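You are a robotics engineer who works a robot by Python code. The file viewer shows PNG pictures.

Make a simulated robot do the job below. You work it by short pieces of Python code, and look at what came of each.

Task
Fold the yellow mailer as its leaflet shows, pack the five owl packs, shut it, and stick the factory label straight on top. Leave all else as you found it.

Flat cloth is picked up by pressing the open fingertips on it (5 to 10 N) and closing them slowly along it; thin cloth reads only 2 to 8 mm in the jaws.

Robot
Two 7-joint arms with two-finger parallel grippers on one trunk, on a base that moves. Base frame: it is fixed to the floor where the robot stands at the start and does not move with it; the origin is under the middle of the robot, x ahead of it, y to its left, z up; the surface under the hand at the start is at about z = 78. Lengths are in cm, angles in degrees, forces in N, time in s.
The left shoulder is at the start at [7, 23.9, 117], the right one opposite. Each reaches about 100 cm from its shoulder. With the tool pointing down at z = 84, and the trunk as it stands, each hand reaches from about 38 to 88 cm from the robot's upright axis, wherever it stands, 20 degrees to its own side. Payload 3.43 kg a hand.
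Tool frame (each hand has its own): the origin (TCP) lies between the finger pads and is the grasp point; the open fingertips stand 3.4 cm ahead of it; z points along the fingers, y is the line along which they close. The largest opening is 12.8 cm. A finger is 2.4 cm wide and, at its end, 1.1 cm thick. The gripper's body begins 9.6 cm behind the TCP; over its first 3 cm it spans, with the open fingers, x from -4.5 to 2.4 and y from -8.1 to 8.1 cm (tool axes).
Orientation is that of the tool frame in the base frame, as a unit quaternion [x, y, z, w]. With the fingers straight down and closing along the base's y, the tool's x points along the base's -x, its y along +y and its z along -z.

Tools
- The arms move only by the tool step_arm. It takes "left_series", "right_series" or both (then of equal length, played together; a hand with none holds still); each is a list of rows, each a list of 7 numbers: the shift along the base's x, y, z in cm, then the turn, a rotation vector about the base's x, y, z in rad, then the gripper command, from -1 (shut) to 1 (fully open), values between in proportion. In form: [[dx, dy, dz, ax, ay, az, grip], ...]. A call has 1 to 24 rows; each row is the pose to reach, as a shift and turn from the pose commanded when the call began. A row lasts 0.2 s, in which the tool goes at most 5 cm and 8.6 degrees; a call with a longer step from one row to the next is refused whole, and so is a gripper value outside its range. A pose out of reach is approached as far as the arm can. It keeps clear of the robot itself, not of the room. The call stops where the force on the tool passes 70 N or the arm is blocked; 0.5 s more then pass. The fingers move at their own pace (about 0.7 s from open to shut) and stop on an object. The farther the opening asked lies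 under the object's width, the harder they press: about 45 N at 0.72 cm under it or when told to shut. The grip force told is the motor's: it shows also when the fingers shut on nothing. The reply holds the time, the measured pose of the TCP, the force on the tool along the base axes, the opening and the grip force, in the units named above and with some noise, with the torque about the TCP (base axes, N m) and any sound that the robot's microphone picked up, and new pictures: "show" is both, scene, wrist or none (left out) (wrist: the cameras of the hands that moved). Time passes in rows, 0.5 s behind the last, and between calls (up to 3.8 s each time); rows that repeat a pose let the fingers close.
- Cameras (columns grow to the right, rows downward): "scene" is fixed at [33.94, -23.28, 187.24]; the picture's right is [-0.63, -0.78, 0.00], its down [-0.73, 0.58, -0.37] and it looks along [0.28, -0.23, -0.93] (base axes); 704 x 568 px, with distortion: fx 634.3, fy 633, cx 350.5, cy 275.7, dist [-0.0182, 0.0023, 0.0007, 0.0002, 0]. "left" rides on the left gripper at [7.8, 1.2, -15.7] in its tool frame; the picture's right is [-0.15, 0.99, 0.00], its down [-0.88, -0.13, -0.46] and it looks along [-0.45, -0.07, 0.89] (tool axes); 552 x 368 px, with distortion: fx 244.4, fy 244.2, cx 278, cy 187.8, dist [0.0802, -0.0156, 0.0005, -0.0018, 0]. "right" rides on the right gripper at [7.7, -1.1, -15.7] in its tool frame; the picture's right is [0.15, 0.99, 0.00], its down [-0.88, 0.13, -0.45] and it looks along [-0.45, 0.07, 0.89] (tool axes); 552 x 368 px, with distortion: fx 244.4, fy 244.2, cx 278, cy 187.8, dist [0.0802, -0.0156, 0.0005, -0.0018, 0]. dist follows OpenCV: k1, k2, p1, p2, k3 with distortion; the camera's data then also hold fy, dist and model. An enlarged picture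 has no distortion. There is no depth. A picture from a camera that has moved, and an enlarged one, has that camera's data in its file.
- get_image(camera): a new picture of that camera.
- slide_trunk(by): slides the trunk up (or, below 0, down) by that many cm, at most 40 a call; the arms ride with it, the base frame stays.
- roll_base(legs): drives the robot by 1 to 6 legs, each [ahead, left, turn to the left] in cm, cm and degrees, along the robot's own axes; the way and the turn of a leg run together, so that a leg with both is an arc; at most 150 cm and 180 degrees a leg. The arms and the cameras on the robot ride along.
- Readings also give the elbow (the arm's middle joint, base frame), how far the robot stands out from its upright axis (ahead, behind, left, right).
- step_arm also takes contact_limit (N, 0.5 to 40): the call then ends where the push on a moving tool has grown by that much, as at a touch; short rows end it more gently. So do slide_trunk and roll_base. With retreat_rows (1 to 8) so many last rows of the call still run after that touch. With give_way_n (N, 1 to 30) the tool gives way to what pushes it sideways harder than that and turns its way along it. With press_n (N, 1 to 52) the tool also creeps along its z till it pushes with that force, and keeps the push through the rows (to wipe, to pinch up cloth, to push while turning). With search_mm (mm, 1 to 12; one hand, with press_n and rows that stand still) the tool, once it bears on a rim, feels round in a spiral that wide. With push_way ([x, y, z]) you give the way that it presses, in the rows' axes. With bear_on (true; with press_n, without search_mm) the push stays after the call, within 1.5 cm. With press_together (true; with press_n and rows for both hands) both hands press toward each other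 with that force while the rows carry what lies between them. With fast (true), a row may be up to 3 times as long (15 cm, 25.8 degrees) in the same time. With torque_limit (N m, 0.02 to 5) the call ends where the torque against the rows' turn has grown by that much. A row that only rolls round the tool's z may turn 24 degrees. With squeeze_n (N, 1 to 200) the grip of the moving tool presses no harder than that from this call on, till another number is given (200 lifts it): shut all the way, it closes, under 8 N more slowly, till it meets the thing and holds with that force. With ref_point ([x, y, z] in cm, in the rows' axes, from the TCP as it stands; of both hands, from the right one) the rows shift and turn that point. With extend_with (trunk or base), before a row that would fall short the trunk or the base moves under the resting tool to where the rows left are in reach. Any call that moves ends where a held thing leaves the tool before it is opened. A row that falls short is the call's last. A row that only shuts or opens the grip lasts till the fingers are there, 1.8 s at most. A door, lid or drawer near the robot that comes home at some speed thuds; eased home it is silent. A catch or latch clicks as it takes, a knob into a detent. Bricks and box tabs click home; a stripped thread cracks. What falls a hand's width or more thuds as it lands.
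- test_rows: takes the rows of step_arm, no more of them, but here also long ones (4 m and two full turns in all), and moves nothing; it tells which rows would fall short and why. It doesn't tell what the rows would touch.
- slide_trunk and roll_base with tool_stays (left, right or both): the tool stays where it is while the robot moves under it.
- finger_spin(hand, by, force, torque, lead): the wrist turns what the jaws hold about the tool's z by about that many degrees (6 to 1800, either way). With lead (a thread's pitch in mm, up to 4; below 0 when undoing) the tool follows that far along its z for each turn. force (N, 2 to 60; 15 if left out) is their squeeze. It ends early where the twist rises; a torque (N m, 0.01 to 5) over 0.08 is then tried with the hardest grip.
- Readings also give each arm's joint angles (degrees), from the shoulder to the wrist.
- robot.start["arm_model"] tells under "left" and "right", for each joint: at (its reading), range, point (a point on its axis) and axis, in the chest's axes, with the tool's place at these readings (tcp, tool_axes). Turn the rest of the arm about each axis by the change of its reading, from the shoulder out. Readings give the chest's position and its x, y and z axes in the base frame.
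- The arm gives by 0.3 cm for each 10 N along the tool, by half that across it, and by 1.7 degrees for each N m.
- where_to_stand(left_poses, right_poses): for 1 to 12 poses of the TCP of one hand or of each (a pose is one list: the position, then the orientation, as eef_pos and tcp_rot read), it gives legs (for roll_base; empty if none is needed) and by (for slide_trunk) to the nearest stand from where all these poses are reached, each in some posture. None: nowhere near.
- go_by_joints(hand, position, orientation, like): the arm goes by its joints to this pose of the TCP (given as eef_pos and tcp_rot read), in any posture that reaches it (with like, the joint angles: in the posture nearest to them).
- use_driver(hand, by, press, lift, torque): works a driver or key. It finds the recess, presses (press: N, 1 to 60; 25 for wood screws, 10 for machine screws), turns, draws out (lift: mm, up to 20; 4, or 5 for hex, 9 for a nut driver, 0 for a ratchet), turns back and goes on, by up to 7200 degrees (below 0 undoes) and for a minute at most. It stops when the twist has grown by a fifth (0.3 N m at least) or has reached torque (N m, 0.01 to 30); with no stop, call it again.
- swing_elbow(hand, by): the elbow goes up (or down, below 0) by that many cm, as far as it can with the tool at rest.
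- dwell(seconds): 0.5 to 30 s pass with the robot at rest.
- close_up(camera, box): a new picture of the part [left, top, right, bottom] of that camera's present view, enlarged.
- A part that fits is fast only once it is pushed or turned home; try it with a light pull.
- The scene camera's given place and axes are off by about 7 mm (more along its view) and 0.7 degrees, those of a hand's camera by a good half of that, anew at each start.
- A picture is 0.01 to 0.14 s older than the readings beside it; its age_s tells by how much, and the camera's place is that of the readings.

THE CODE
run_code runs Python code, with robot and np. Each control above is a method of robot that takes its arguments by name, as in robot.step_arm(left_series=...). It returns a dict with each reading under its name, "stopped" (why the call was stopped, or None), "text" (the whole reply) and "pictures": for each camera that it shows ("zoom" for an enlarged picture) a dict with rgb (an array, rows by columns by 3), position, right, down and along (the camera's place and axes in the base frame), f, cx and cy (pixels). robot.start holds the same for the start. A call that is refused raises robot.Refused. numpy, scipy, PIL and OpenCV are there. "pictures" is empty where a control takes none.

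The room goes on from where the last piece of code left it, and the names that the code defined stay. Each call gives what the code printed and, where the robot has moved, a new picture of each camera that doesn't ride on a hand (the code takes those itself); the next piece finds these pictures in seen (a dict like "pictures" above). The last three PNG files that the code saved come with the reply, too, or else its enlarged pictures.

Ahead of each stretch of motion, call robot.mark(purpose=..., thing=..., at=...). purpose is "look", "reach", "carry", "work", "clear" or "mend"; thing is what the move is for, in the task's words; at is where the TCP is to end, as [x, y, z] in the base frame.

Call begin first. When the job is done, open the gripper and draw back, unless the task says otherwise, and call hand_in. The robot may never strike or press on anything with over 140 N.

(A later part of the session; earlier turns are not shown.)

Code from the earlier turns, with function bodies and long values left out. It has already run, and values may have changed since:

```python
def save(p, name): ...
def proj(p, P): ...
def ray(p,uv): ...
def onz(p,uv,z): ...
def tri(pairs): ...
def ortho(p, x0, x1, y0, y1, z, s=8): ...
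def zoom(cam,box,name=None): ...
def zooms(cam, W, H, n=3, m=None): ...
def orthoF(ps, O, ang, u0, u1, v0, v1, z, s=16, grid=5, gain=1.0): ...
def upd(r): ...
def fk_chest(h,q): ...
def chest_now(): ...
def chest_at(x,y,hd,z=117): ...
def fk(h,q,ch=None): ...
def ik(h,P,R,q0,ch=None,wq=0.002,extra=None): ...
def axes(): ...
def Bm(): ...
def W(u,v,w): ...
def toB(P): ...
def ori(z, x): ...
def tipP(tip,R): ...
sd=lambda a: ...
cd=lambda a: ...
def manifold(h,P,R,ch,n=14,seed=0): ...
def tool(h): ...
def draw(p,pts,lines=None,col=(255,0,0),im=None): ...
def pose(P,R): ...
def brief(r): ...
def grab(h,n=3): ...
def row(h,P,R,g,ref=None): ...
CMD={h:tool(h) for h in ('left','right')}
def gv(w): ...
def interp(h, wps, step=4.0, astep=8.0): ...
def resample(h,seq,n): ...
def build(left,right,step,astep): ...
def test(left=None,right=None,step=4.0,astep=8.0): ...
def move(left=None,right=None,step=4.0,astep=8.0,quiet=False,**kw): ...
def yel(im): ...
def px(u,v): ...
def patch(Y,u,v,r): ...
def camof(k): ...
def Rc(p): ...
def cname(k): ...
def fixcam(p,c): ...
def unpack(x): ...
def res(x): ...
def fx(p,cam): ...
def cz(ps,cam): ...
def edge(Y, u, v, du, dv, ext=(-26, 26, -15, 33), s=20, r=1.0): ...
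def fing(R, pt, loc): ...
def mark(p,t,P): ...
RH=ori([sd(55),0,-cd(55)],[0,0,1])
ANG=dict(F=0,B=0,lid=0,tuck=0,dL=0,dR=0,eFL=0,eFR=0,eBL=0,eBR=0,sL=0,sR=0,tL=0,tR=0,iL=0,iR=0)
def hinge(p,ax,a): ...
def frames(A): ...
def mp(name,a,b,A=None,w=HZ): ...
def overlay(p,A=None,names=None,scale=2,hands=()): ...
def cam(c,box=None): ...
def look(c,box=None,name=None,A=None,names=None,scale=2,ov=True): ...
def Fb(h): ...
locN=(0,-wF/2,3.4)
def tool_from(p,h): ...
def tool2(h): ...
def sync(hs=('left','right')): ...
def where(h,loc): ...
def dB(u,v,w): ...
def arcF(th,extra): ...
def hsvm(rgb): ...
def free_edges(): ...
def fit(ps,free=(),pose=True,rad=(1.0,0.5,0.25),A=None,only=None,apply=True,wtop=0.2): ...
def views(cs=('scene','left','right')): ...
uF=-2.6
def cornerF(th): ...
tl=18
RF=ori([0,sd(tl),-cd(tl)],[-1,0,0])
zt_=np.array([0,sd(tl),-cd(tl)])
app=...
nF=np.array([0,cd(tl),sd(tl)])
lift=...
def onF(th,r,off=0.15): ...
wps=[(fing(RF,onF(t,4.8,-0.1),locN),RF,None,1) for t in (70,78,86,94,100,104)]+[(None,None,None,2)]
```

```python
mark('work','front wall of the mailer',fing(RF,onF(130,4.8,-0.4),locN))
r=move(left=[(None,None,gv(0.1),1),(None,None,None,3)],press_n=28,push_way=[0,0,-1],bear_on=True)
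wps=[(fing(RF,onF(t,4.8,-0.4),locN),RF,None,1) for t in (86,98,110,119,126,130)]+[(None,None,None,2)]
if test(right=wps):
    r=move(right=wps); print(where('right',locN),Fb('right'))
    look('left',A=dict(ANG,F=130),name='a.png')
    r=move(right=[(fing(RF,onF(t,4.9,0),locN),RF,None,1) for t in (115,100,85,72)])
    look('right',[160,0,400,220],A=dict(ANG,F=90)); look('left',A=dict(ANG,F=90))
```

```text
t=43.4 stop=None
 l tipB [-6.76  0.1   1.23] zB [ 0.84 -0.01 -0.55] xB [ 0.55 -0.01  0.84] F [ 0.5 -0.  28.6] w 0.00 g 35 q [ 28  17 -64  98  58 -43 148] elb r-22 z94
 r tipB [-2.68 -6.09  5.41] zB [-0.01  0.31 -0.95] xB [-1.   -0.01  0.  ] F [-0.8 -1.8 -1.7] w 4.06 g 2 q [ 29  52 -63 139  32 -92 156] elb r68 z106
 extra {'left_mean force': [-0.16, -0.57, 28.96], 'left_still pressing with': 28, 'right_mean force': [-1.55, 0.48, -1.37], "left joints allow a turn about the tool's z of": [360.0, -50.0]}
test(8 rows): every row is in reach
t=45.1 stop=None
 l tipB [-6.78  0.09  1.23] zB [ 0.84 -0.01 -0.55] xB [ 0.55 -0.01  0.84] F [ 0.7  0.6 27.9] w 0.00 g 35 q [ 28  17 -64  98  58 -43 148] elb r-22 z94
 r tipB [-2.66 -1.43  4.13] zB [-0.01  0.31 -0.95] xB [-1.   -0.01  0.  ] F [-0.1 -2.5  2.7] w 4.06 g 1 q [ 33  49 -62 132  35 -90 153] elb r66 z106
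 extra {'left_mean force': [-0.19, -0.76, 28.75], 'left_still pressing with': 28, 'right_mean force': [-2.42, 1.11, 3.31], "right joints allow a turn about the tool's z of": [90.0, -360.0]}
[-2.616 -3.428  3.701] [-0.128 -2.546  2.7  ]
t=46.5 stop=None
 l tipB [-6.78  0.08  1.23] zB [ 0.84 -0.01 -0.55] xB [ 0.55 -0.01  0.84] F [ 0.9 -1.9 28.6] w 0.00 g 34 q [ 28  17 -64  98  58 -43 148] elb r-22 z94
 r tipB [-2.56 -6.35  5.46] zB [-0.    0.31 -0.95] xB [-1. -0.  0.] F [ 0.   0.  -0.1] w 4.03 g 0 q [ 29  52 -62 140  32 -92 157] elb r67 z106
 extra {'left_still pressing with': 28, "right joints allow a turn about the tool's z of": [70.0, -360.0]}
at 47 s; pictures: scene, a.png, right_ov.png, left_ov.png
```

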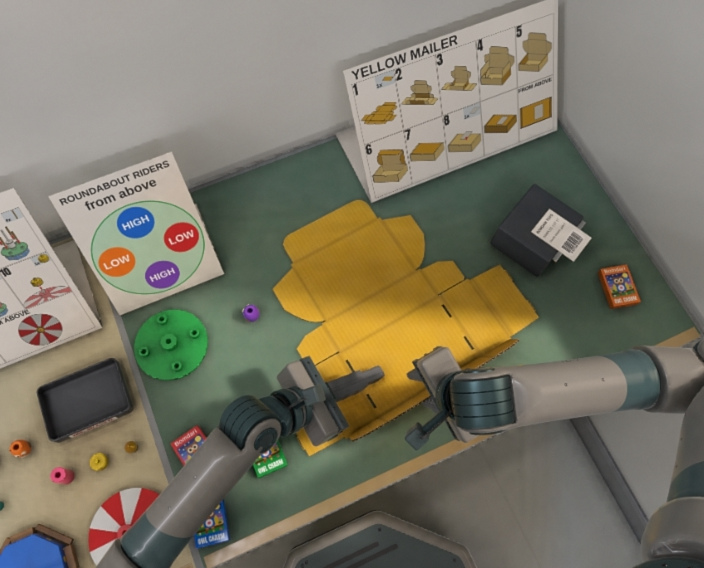

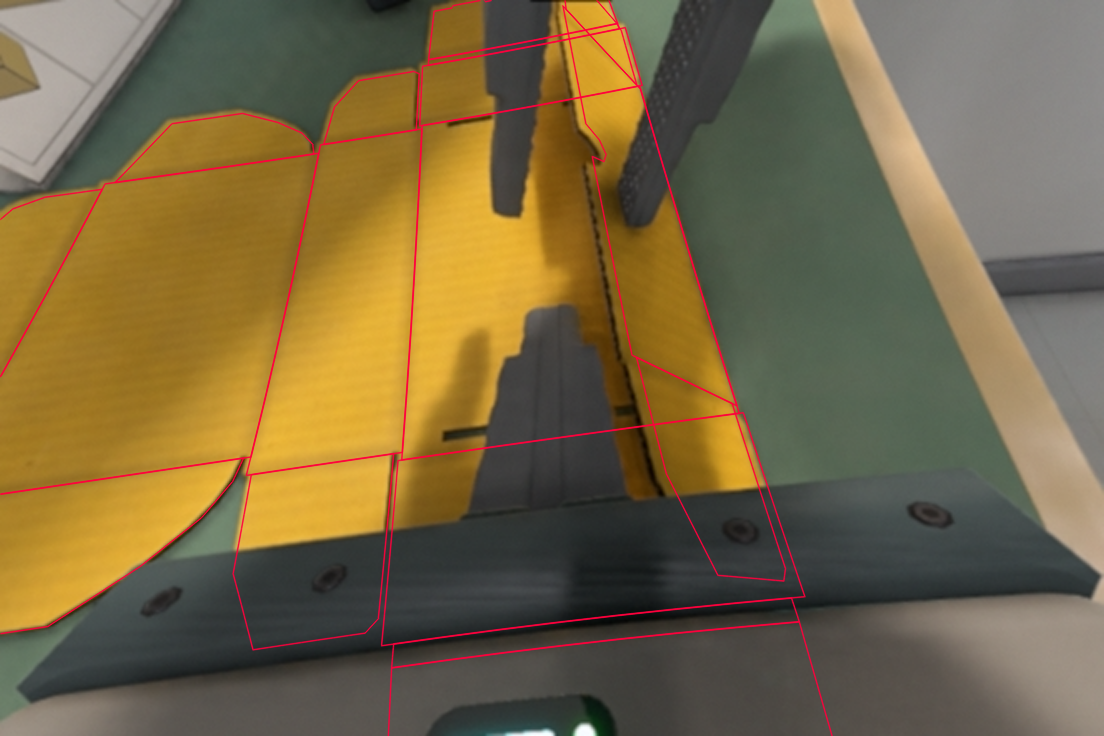

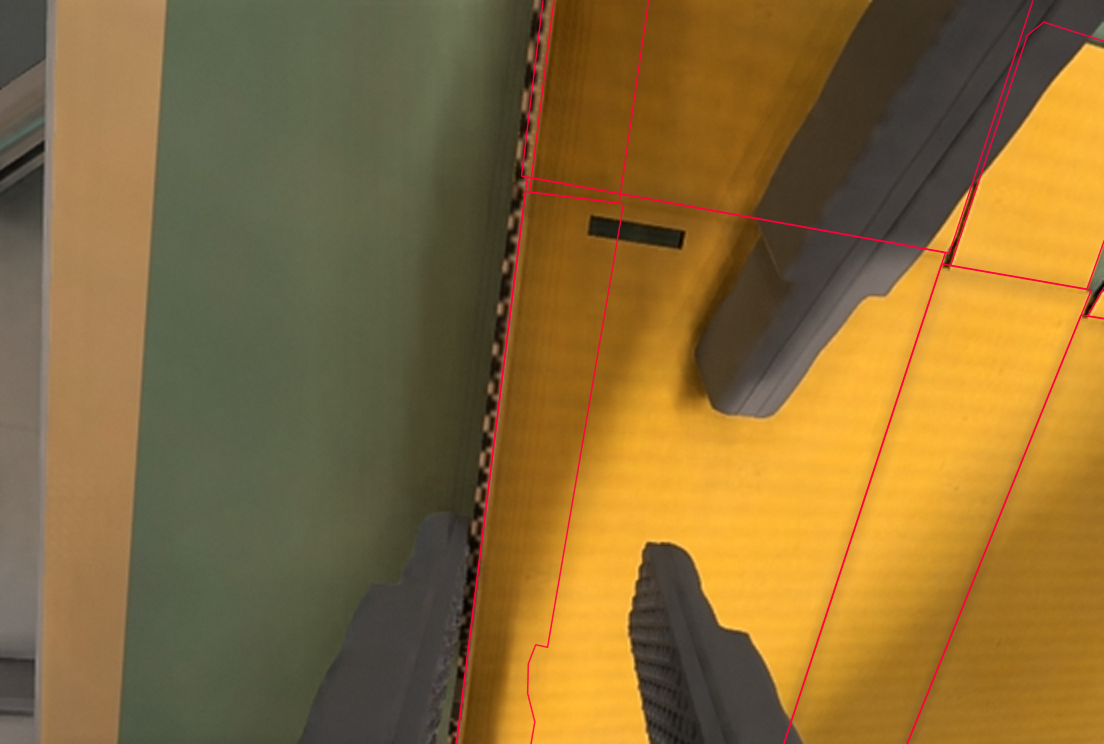

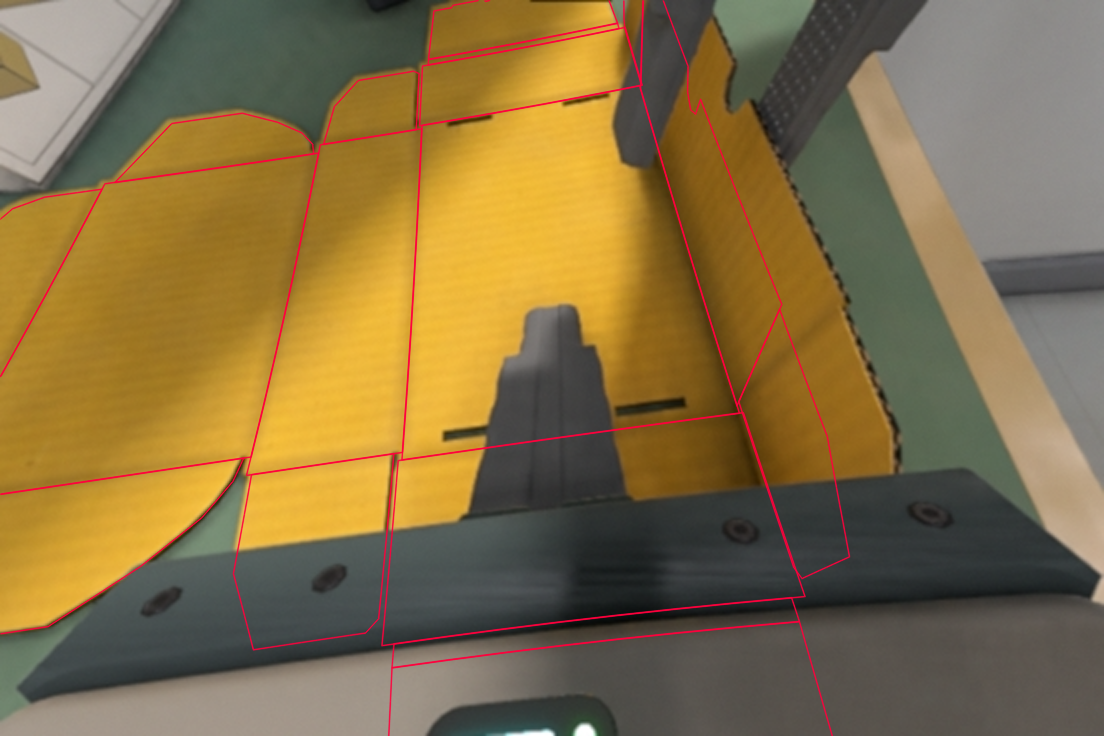

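```python
sync(['left'])
RH2=ori([sd(45),0,-cd(45)],[0,0,1])
PH2=fing(RH2,(-20.0,0,0.3),(-1.2,0,3.4))
L=[(CMD['left'][0]+dB(-2,0,2.2),RH,gv(0.8)),(PH2+dB(1.5,0,2.5),RH2,gv(5)),(PH2+dB(0,0,0.35),RH2,gv(8),3)]
if test(left=L):
    mark('reach','yellow mailer',PH2)
    r=move(left=L,quiet=True)
    mark('work','yellow mailer',PH2)
    r=move(left=[(CMD['left'][0]-[0,0,0.3],None,None,3)],press_n=28,push_way=[0,0,-1],bear_on=True)
    wps=[(fing(RF,onF(t,4.8,-0.2),locN),RF,None,1) for t in (88,104,118,130,140,146,150)]+[(None,None,None,2)]
    mark('work','front wall of the mailer',wps[-2][0])
    r=move(right=wps); print(where('right',locN),Fb('right'))
    look('left',[150,0,450,200],A=dict(ANG,F=150),name='a.png')
    r=move(right=[(fing(RF,onF(t,4.9,0),locN),RF,None,1) for t in (132,114,96,80)]+[(fing(RF,(uF,-8.6,5.2),locN),RF,None,1)])
    look('right',[160,0,400,220],A=dict(ANG,F=90)); look('left',[150,0,450,200],A=dict(ANG,F=90))
```

```text
test(7 rows): every row is in reach
t=49.2 stop=None
 l tipB [-18.82  -0.01   1.13] zB [ 0.71  0.   -0.7 ] xB [ 0.7  -0.    0.71] F [ 8.4  0.6 30.6] w 7.99 g 0 q [ 28  30 -62 110  56 -54 156] elb r-31 z97
 r tipB [-2.56 -6.24  5.32] zB [-0.01  0.31 -0.95] xB [-1.   -0.01  0.  ] F [ 0.8 -0.8 -1.1] w 4.06 g 0 q [ 29  52 -63 140  32 -92 157] elb r67 z106
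 extra {'left_still pressing with': 28, "left joints allow a turn about the tool's z of": [360.0, -50.0]}
t=51.2 stop=None
 l tipB [-18.91  -0.12   1.06] zB [ 0.71  0.   -0.7 ] xB [0.7  0.   0.71] F [ 9.6  1.5 27.9] w 7.99 g 0 q [ 28  30 -62 110  56 -54 156] elb r-31 z97
 r tipB [-2.57 -0.9   3.62] zB [-0.    0.3  -0.95] xB [-1. -0.  0.] F [  0.9 -11.   18.5] w 4.11 g 2 q [ 33  48 -62 130  36 -89 152] elb r66 z105
 extra {'left_mean force': [-0.07, -10.56, 27.33], 'left_still pressing with': 28, 'right_mean force': [-10.92, -0.36, 19.57], "right joints allow a turn about the tool's z of": [90.0, -360.0]}
[-2.591 -2.762  2.878] [  0.919 -10.984  18.5  ]
t=54.5 stop=None
 l tipB [-18.91  -0.12   1.05] zB [ 0.71  0.   -0.7 ] xB [0.7  0.   0.71] F [ 7.7 -1.  29. ] w 7.99 g 0 q [ 28  30 -62 110  56 -54 156] elb r-31 z97
 r tipB [-2.6  -6.87  5.58] zB [-0.    0.31 -0.95] xB [-1. -0.  0.] F [0.4 0.2 0.1] w 4.03 g 0 q [ 29  52 -63 141  32 -93 157] elb r67 z106
 extra {'left_still pressing with': 28, "right joints allow a turn about the tool's z of": [60.0, -360.0]}
at 54 s; pictures: scene, a.png, right_ov.png, left_ov.png
```

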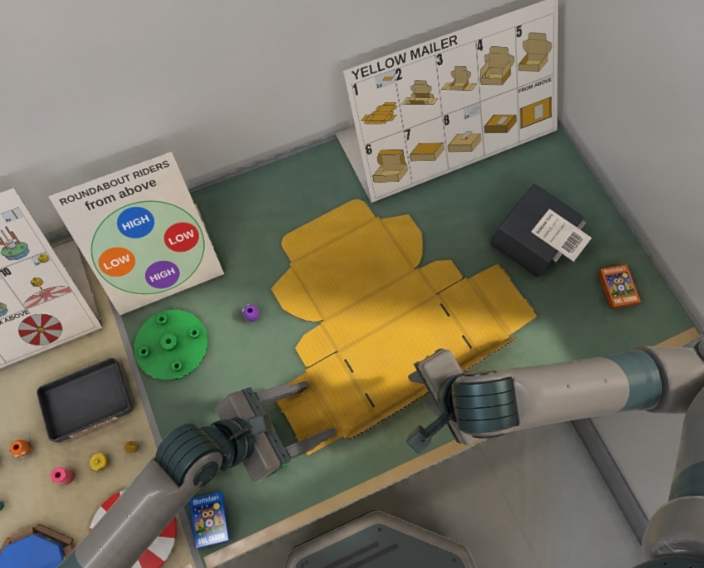

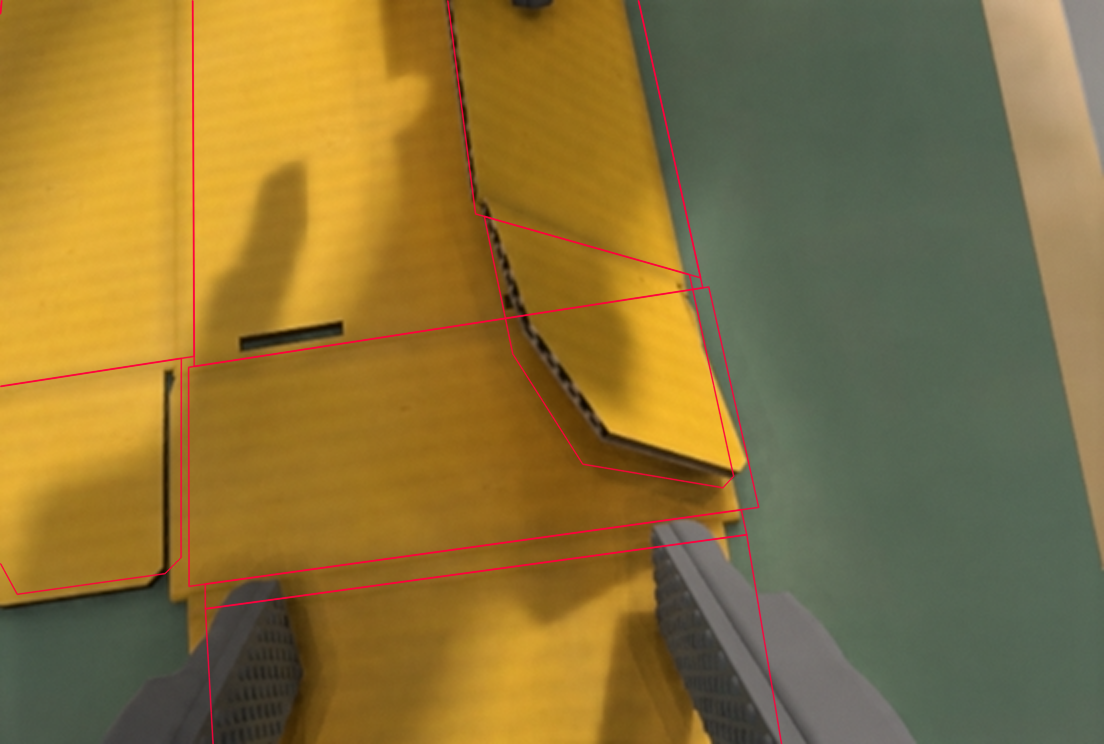

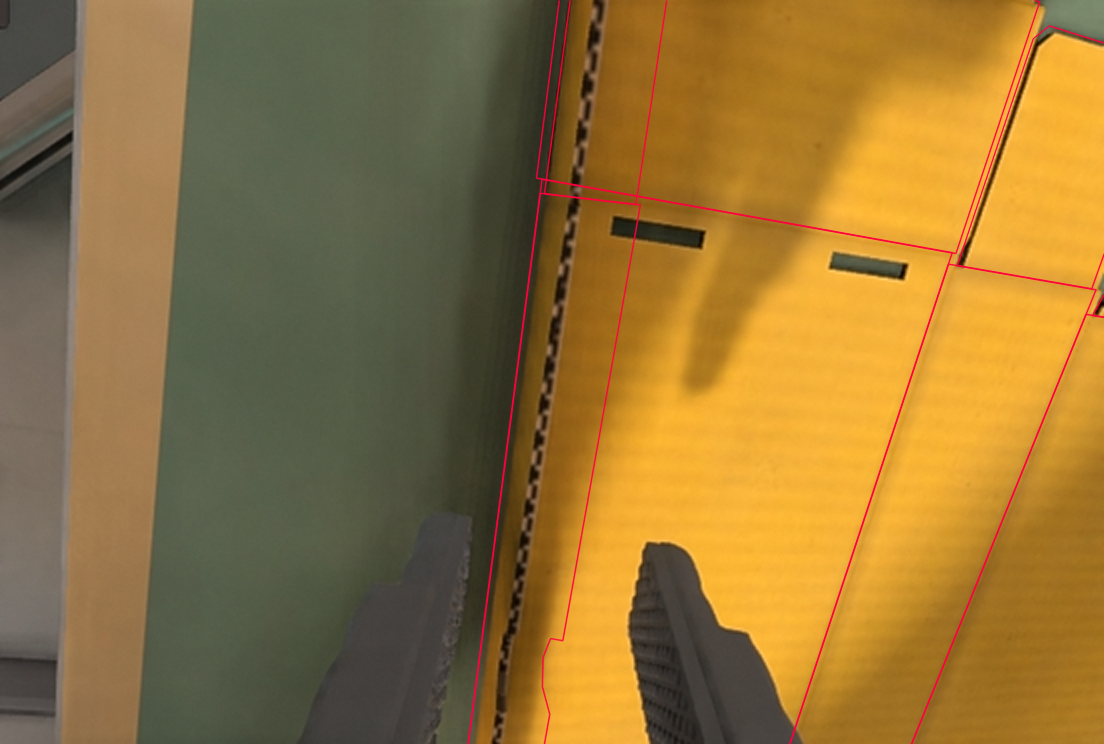

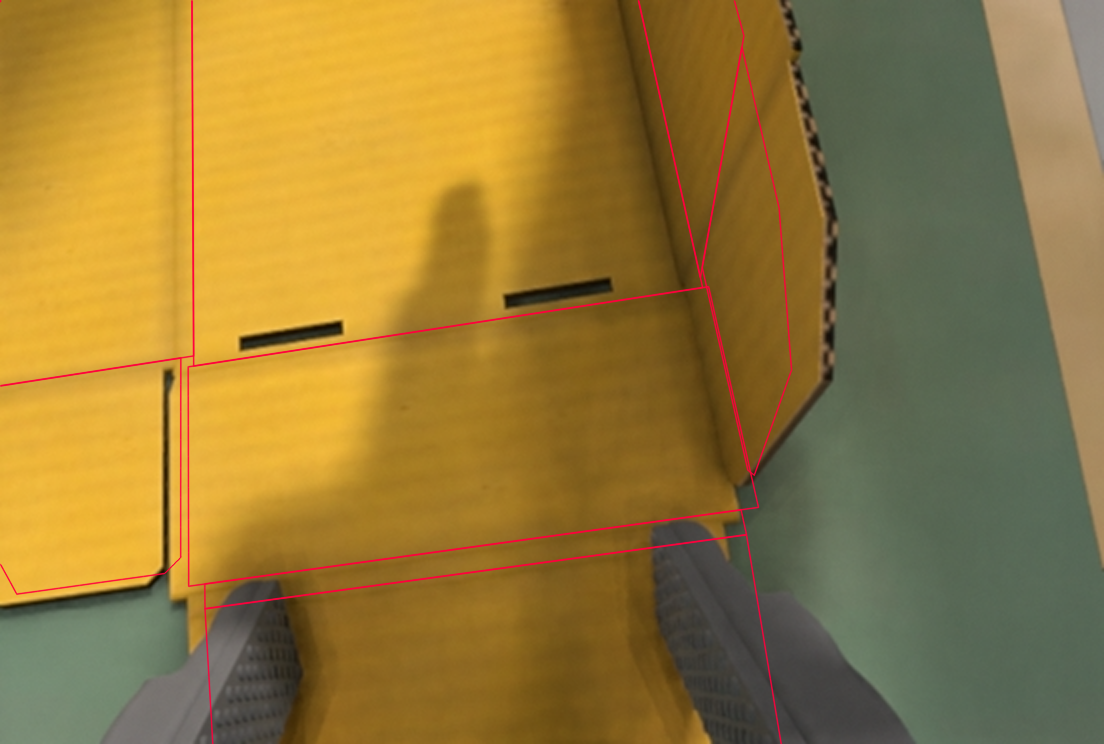

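```python
ps=views(); fit(ps,free=['F','eFL','eFR'],A=dict(ANG,F=78),rad=(0.8,0.5,0.3,0.2))
look('scene',[260,180,560,480]); look('right')
```

```text
fit shift [-0.24  0.26  0.09] {'F': np.float64(82.5), 'eFL': np.float64(-1.7), 'eFR': np.float64(-2.5)} n 350 med 0.033
at 54 s; pictures: scene_ov.png, right_ov.png
```

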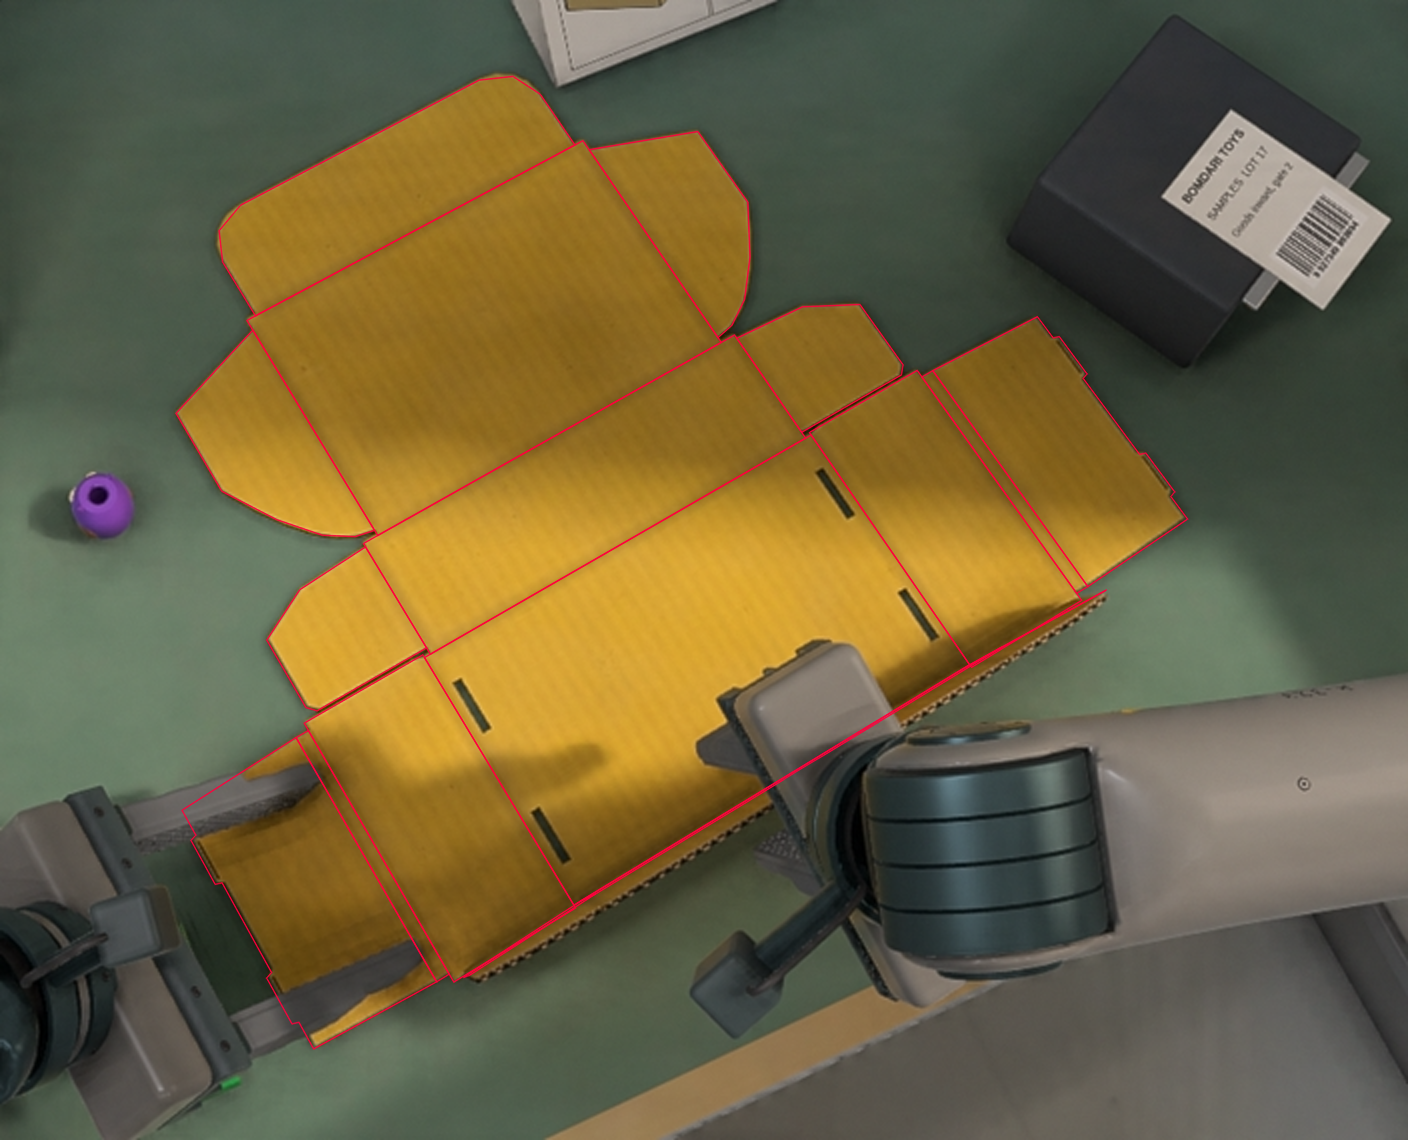

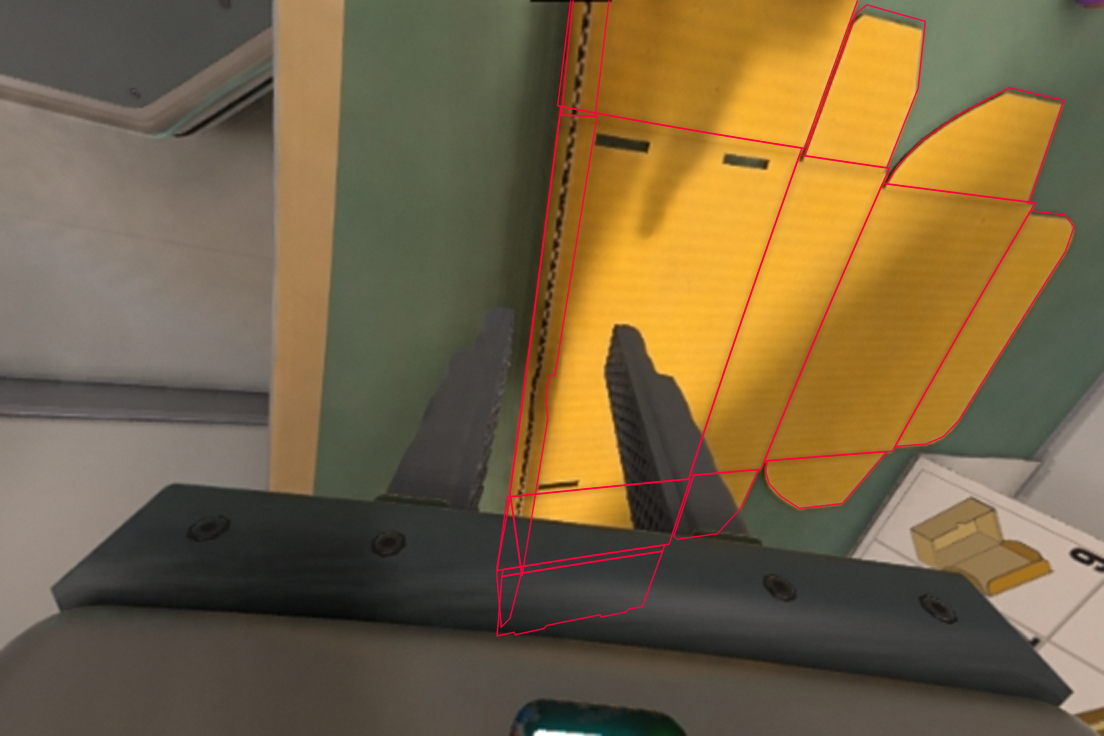

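```python
ANG.update(F=76,eFL=0,eFR=0)
sync(['right'])
wB=6.0; locB=(0,wB/2,3.4); uB=-3.0
RB=ori([0,-sd(4),-cd(4)],[-1,0,0])
wps=[(fing(RF,(uF,-8.4,8.0),locN),RF,None),(fing(RB,(uB,31.0,3.0),locB),RB,gv(wB)),(fing(RB,(uB,31.85,0.9),locB),RB,None,2),(fing(RB,(uB,31.85,0.3),locB),RB,None,2)]
if test(right=wps):
    mark('reach','lid and back wall of the mailer',wps[-1][0])
    r=move(right=wps); print(where('right',locB))
    look('right',[230,100,390,206],'a.png')
for t in (8,15,22):
    R_=ori([0,-sd(t),-cd(t)],[-1,0,0]); test(right=[(fing(R_,(uB,30.5,7),locB),R_,None)])
```

```text
test(15 rows): every row is in reach
t=58.8 stop=None
 l tipB [-18.8   -0.29   1.15] zB [ 0.71 -0.   -0.7 ] xB [0.7  0.   0.71] F [ 7.  -0.8 28.5] w 7.99 g 0 q [ 28  30 -62 111  55 -54 156] elb r-31 z97
 r tipB [-3.19 28.88  0.66] zB [ 0.   -0.07 -1.  ] xB [-1.    0.01 -0.  ] F [-0.1  0.7 -0.3] w 6.02 g 0 q [ 65   7 -61  30  57 -84 103] elb r38 z113
 extra {'left_still pressing with': 28, "right joints allow a turn about the tool's z of": [70.0, -270.0]}
[-3.016 31.877  0.387]
test(2 rows): every row is in reach
test(2 rows): right hand would fall short: row 2 (row 2: the arm is stretched; short by 2.3 cm and 4.0 degrees; the last pose is in reach with the trunk moved by -5.0 cm; with extend_with the robot looks for a place from which the rows are in reach)
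test(3 rows): right hand would fall short: row 1, 2, 3 (row 1: the arm is stretched; short by 0.9 cm and 2.0 degrees; no clear posture reaches the last pose from here; it does with the base 10.0 cm ahead and 0.0 to the left; it does with the tool turned by [-4.0, -30.0, 0.0] degrees about the base axes; with extend_with the robot looks for a place from which the rows are in reach)
at 59 s; pictures: scene, a.png
```

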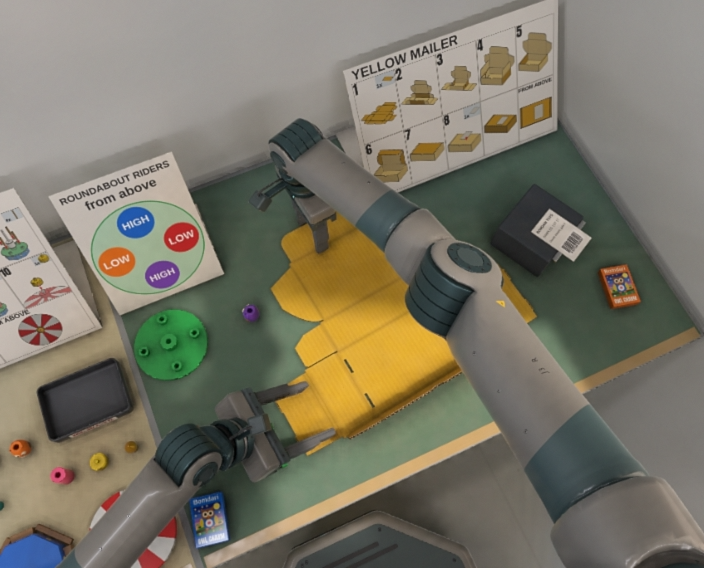

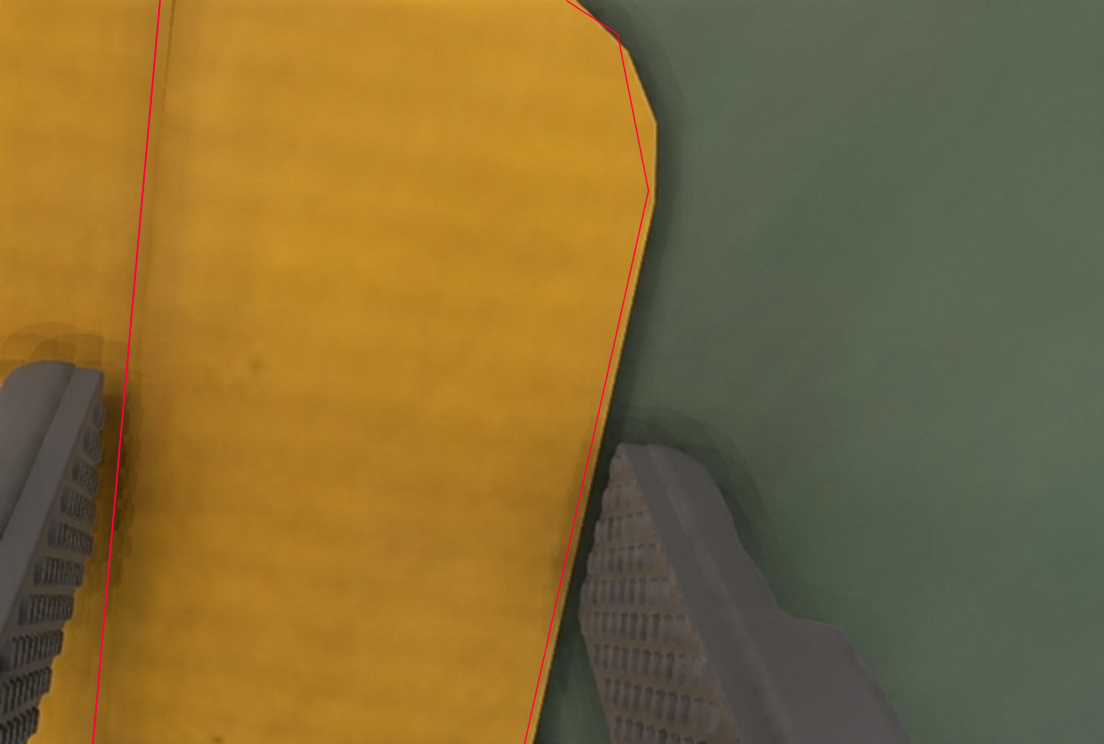

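```python
mark('work','back wall of the mailer',W(uB,26,15))
r=move(right=[(CMD['right'][0]+dB(0,0,-0.43),None,None,3)]); print(where('right',locB))
P0=CMD['right'][0].copy(); Lb=24.95
wps=[(P0+dB(0,-0.35,0),None,None,2),(None,None,None,2)]+[(P0+dB(0,-0.35-(Lb-np.sqrt(Lb**2-z*z))*1.03,z),None,None,1) for z in (0.12,0.3,0.6,1.1,1.8,2.7,3.8,5.0,6.3,7.6,9,10.4,11.7)]
if 1<Fb('right')[2]<9:
    r=move(right=wps,press_n=4.5,push_way=dB(0,-1,0).tolist())
    print(where('right',locB))
    look('right',A=dict(ANG,B=28)); look('left',A=dict(ANG,B=28))
```

```text
t=59.8 stop=None
 l tipB [-18.8   -0.29   1.15] zB [ 0.71 -0.   -0.7 ] xB [0.7  0.   0.71] F [ 7.7 -1.3 28.3] w 7.99 g 0 q [ 28  30 -62 111  55 -54 156] elb r-31 z97
 r tipB [-3.14 28.87  0.28] zB [ 0.   -0.07 -1.  ] xB [-1.    0.01 -0.  ] F [ 0.3 -1.   0. ] w 6.02 g 0 q [ 65   6 -61  29  57 -84 102] elb r38 z113
 extra {'left_still pressing with': 28, "right joints allow a turn about the tool's z of": [70.0, -270.0]}
[-3.059 31.811  0.023]
at 60 s; pictures: scene
```

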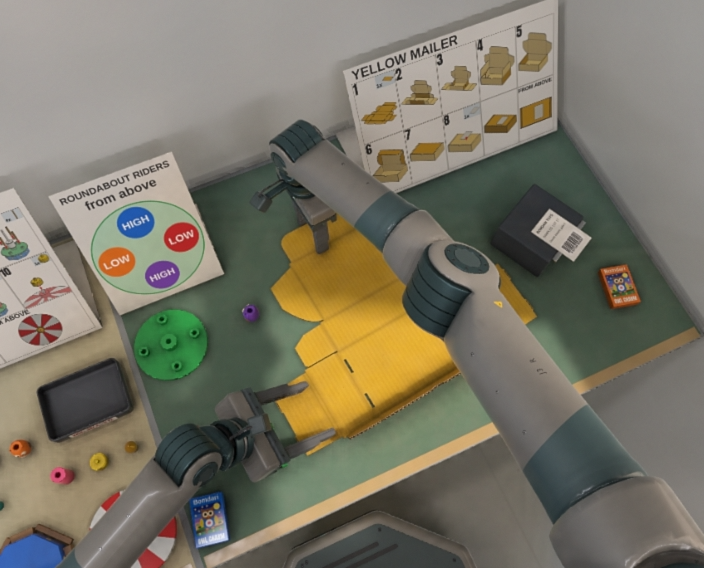

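```python
r=move(right=[(CMD['right'][0]+dB(0,0,-0.2),None,None,2)]); print(where('right',locB))
P0=CMD['right'][0].copy()
wps=[(P0+dB(0,-0.35,0),None,None,2),(None,None,None,2)]+[(P0+dB(0,-0.35-(Lb-np.sqrt(Lb**2-z*z))*1.03,z),None,None,1) for z in (0.12,0.3,0.6,1.1,1.8,2.7,3.8,5.0,6.3,7.6,9,10.4,11.7)]
if 0.9<Fb('right')[2]<9:
    r=move(right=wps,press_n=4.5,push_way=dB(0,-1,0).tolist())
    print(where('right',locB))
    look('right',A=dict(ANG,B=28)); look('left',A=dict(ANG,B=28))
```

```text
t=60.3 stop=None
 l tipB [-18.8   -0.29   1.15] zB [ 0.71 -0.   -0.7 ] xB [0.7  0.   0.71] F [ 8.2 -0.1 28.8] w 7.99 g 0 q [ 28  30 -62 110  55 -54 156] elb r-31 z97
 r tipB [-3.14 28.88  0.27] zB [ 0.   -0.07 -1.  ] xB [-1.    0.01 -0.  ] F [ 0.9 -2.4  3.2] w 6.02 g 0 q [ 65   6 -61  28  57 -83 102] elb r37 z113
 extra {'left_still pressing with': 28, "right joints allow a turn about the tool's z of": [70.0, -270.0]}
[-3.056 31.825  0.017]
t=64.4 stop=None
 l tipB [-18.83  -0.31   1.15] zB [ 0.71 -0.   -0.7 ] xB [ 0.7  -0.    0.71] F [ 6.9 -1.7 28.4] w 7.99 g 0 q [ 28  30 -62 110  56 -54 156] elb r-31 z97
 r tipB [-3.26 25.55 11.92] zB [ 0.   -0.07 -1.  ] xB [-1.    0.01 -0.  ] F [ 0.2 -0.1 -0.1] w 6.03 g 0 q [  65   18  -57   61   58 -102  117] elb r46 z114
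 extra {'left_still pressing with': 28, "right joints allow a turn about the tool's z of": [60.0, -290.0]}
[-3.162 28.524 11.411]
at 64 s; pictures: scene, right_ov.png, left_ov.png
```

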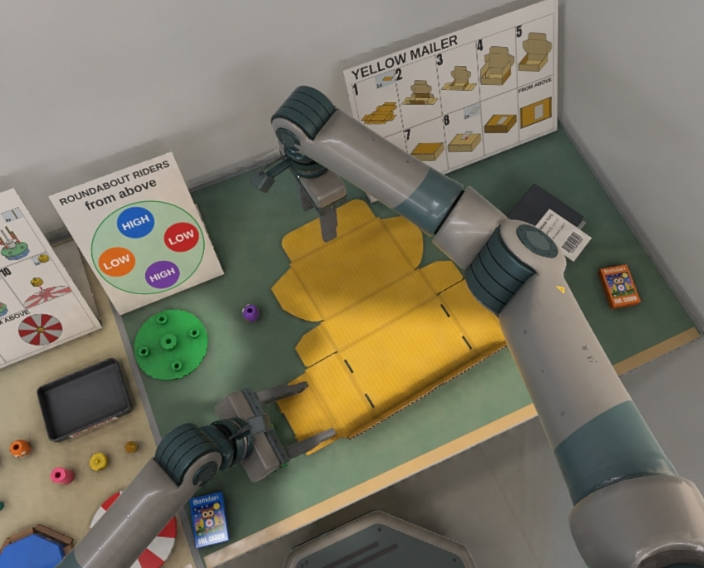

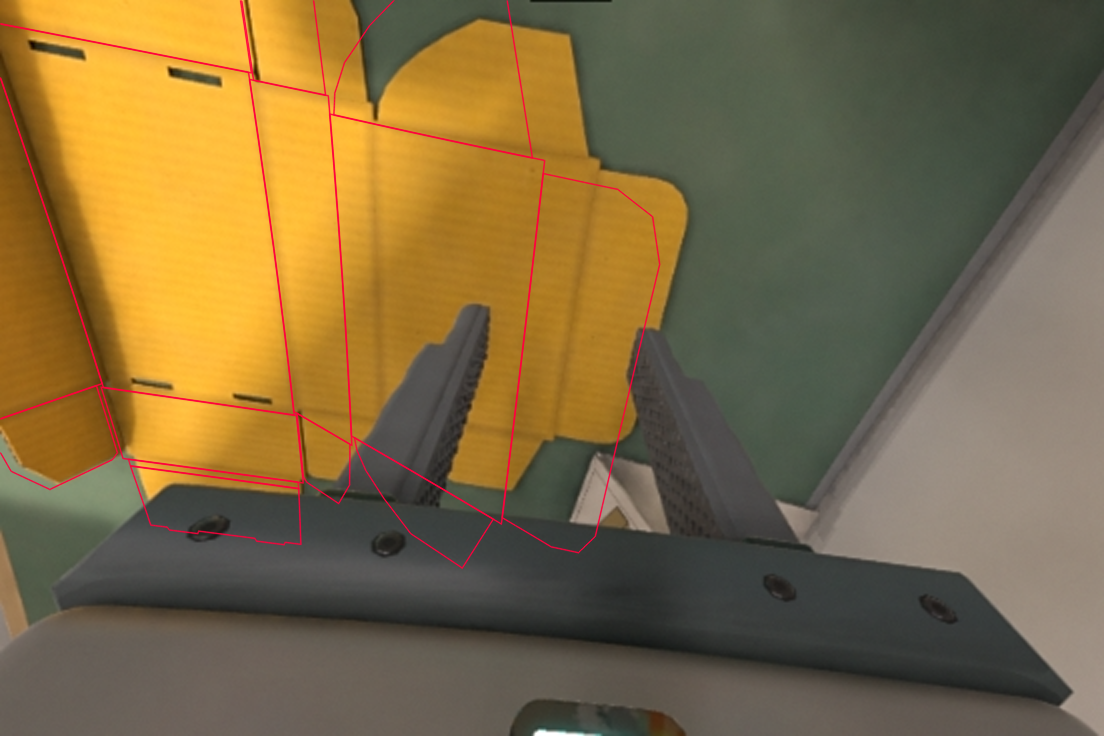

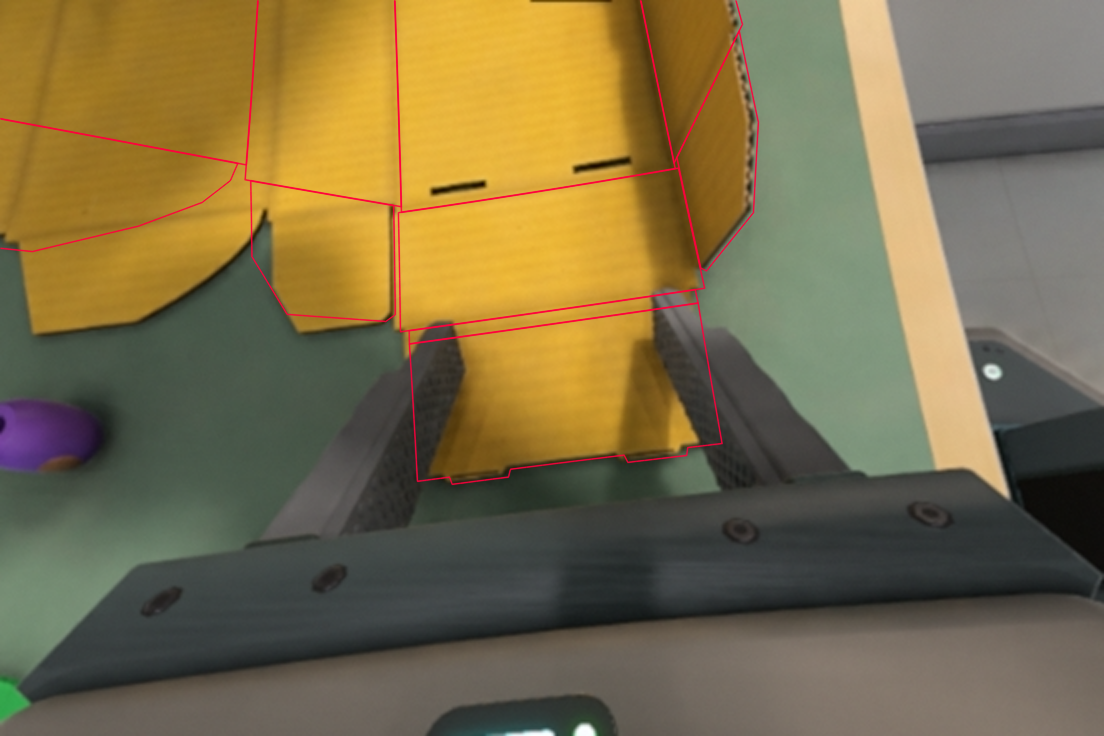

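```python
ps=views(); fit(ps,free=['B','lid','tuck'],A=dict(ANG,B=2),rad=(1.0,0.6,0.4,0.2),only=['tuck','dL','dR','eBL','eBR','iL','iR','sL','sR'])
look('left',[0,0,276,184]); look('right',[150,40,400,240])
```

```text
fit shift [0.05 0.04 0.03] {'B': np.float64(-3.1), 'lid': np.float64(3.7), 'tuck': np.float64(3.0)} n 285 med 0.042
at 64 s; pictures: left_ov.png, right_ov.png
```

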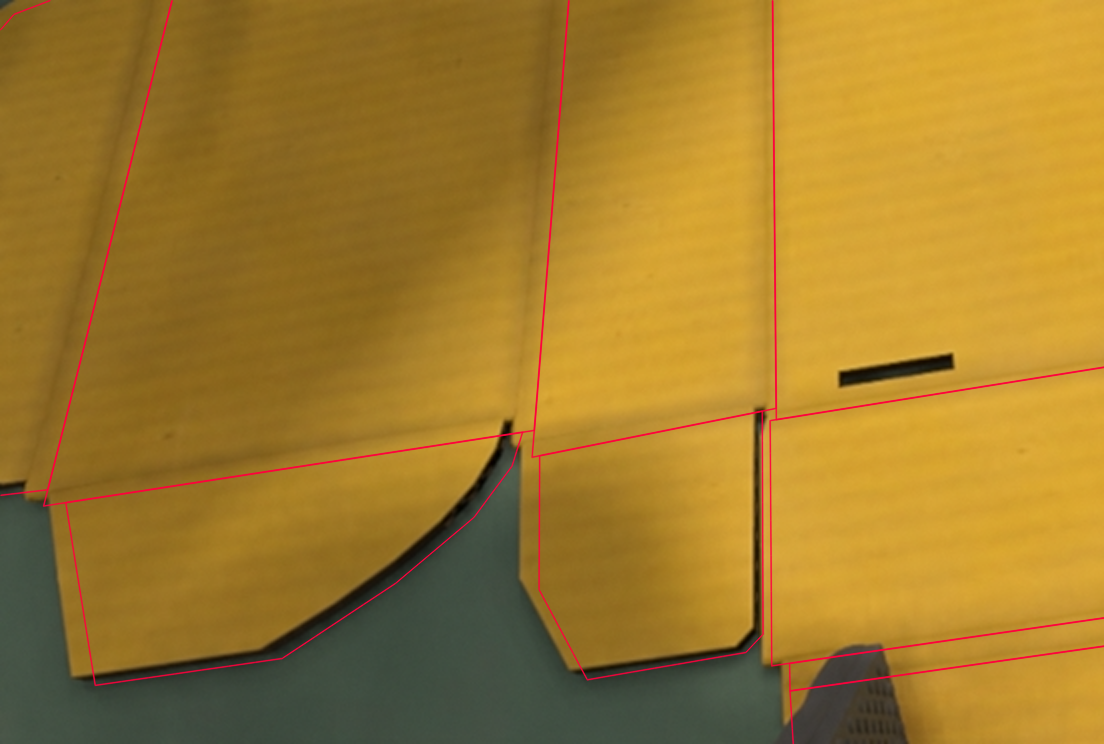

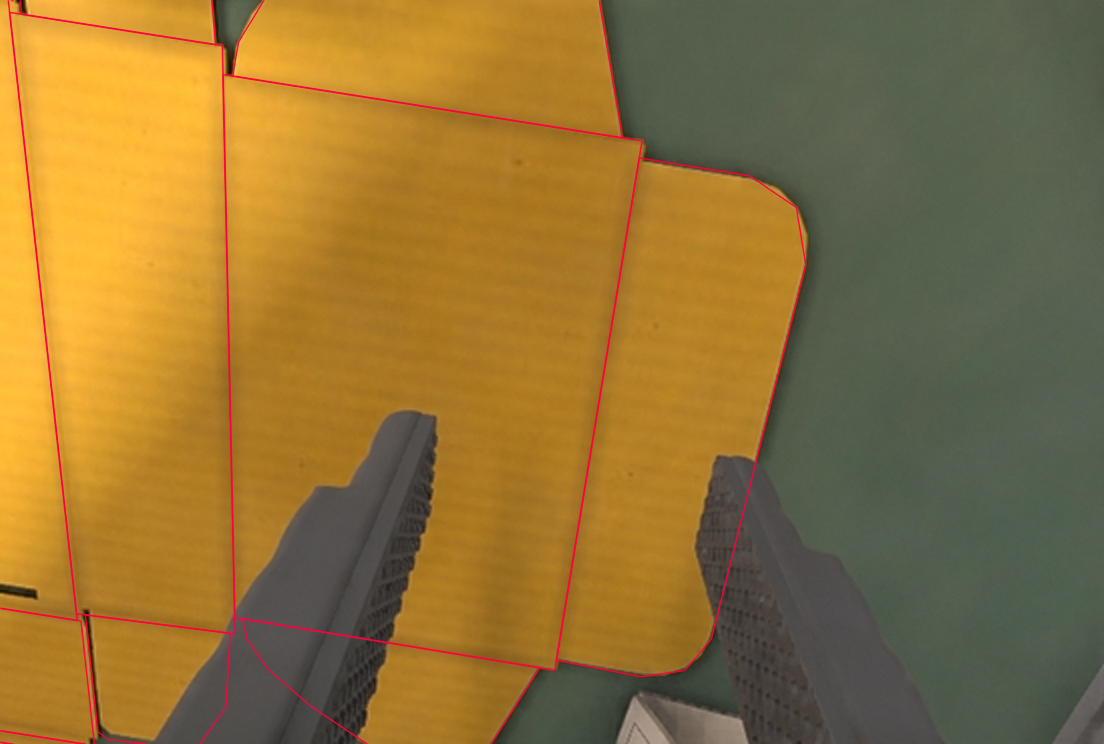

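```python
ANG.update(B=0,lid=0,tuck=0); sync(['right'])
wps=[(fing(RB,(uB,32.0,2.0),locB),RB,None),(fing(RB,(uB,31.8,0.5),locB),RB,None,2),(fing(RB,(uB,31.78,-0.02),locB),RB,None,2)]
mark('mend','lid and back wall of the mailer',wps[-1][0])
r=move(right=wps); print(where('right',locB))
look('right',[270,140,370,206],'a.png')
```

```text
t=66.2 stop=None
 l tipB [-18.87  -0.34   1.16] zB [ 0.71 -0.   -0.7 ] xB [ 0.7  -0.    0.71] F [ 6.8 -1.7 28.6] w 7.99 g 0 q [ 28  30 -62 110  56 -54 156] elb r-31 z97
 r tipB [-3.03 28.82  0.37] zB [-0.   -0.07 -1.  ] xB [-1. -0.  0.] F [ 0.1 -0.9 -0.1] w 6.03 g 0 q [ 64   6 -58  30  54 -84 102] elb r38 z113
 extra {'left_still pressing with': 28, "right joints allow a turn about the tool's z of": [70.0, -270.0]}
[-3.042 31.865  0.211]
at 66 s; pictures: scene, a.png
```

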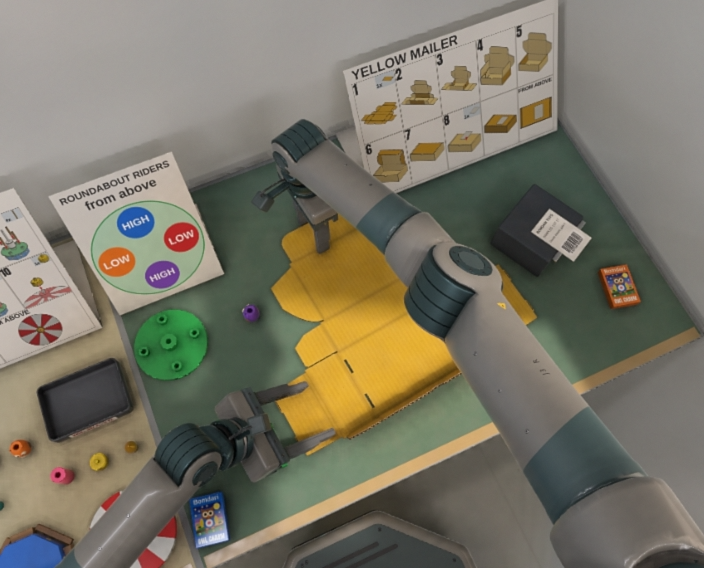

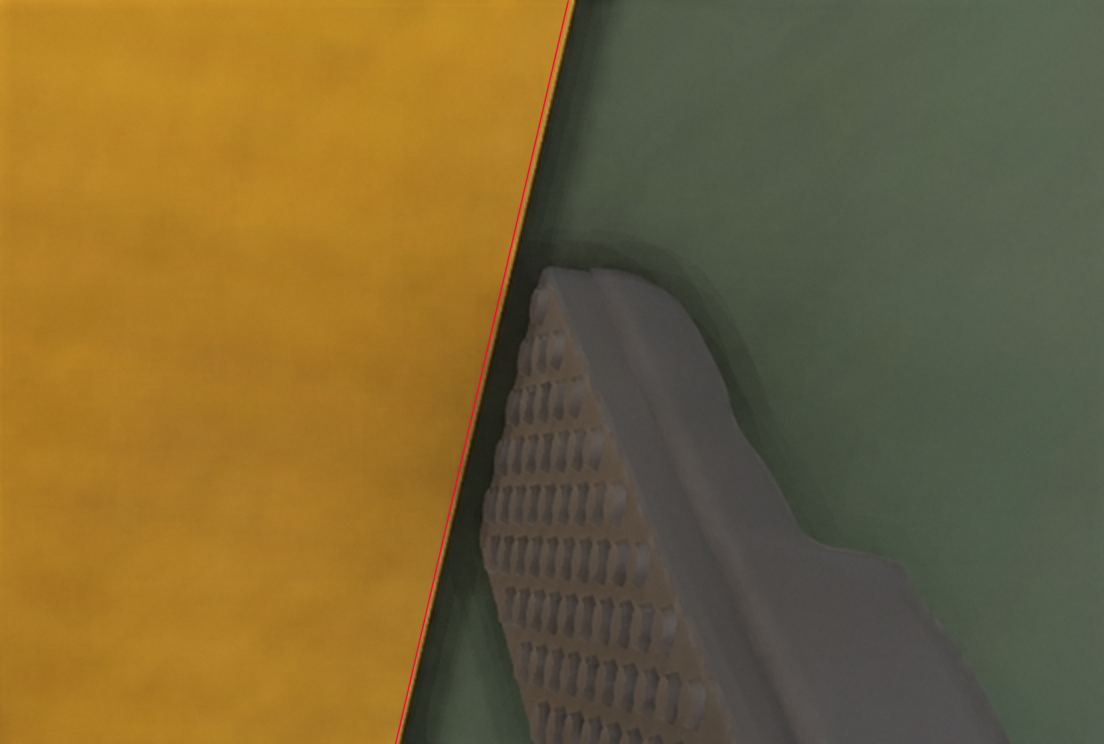

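```python
P0=CMD['right'][0].copy()
mark('work','back wall of the mailer',W(uB,26,15))
r=move(right=[(P0+dB(0,-0.08,-0.27),None,None,2),(P0+dB(0,-0.55,-0.27),None,None,3),(None,None,None,2)]); print(where('right',locB))
look('right',[270,140,370,206],'a.png')
```

```text
t=67.6 stop=None
 l tipB [-18.87  -0.34   1.16] zB [ 0.71 -0.   -0.7 ] xB [ 0.7  -0.    0.71] F [ 5.6 -2.  29.9] w 7.99 g 0 q [ 28  30 -62 111  56 -54 156] elb r-31 z97
 r tipB [-3.09 28.47  0.31] zB [-0.   -0.06 -1.  ] xB [-1. -0.  0.] F [1.6 5.2 1.7] w 6.11 g 2 q [ 63   8 -58  34  53 -85 104] elb r39 z112
 extra {'left_mean force': [-2.73, -6.13, 29.09], 'left_still pressing with': 28, 'right_mean force': [4.43, -1.2, 2.51], "right joints allow a turn about the tool's z of": [70.0, -270.0]}
[-2.968 31.621  0.123]
at 68 s; pictures: scene, a.png
```

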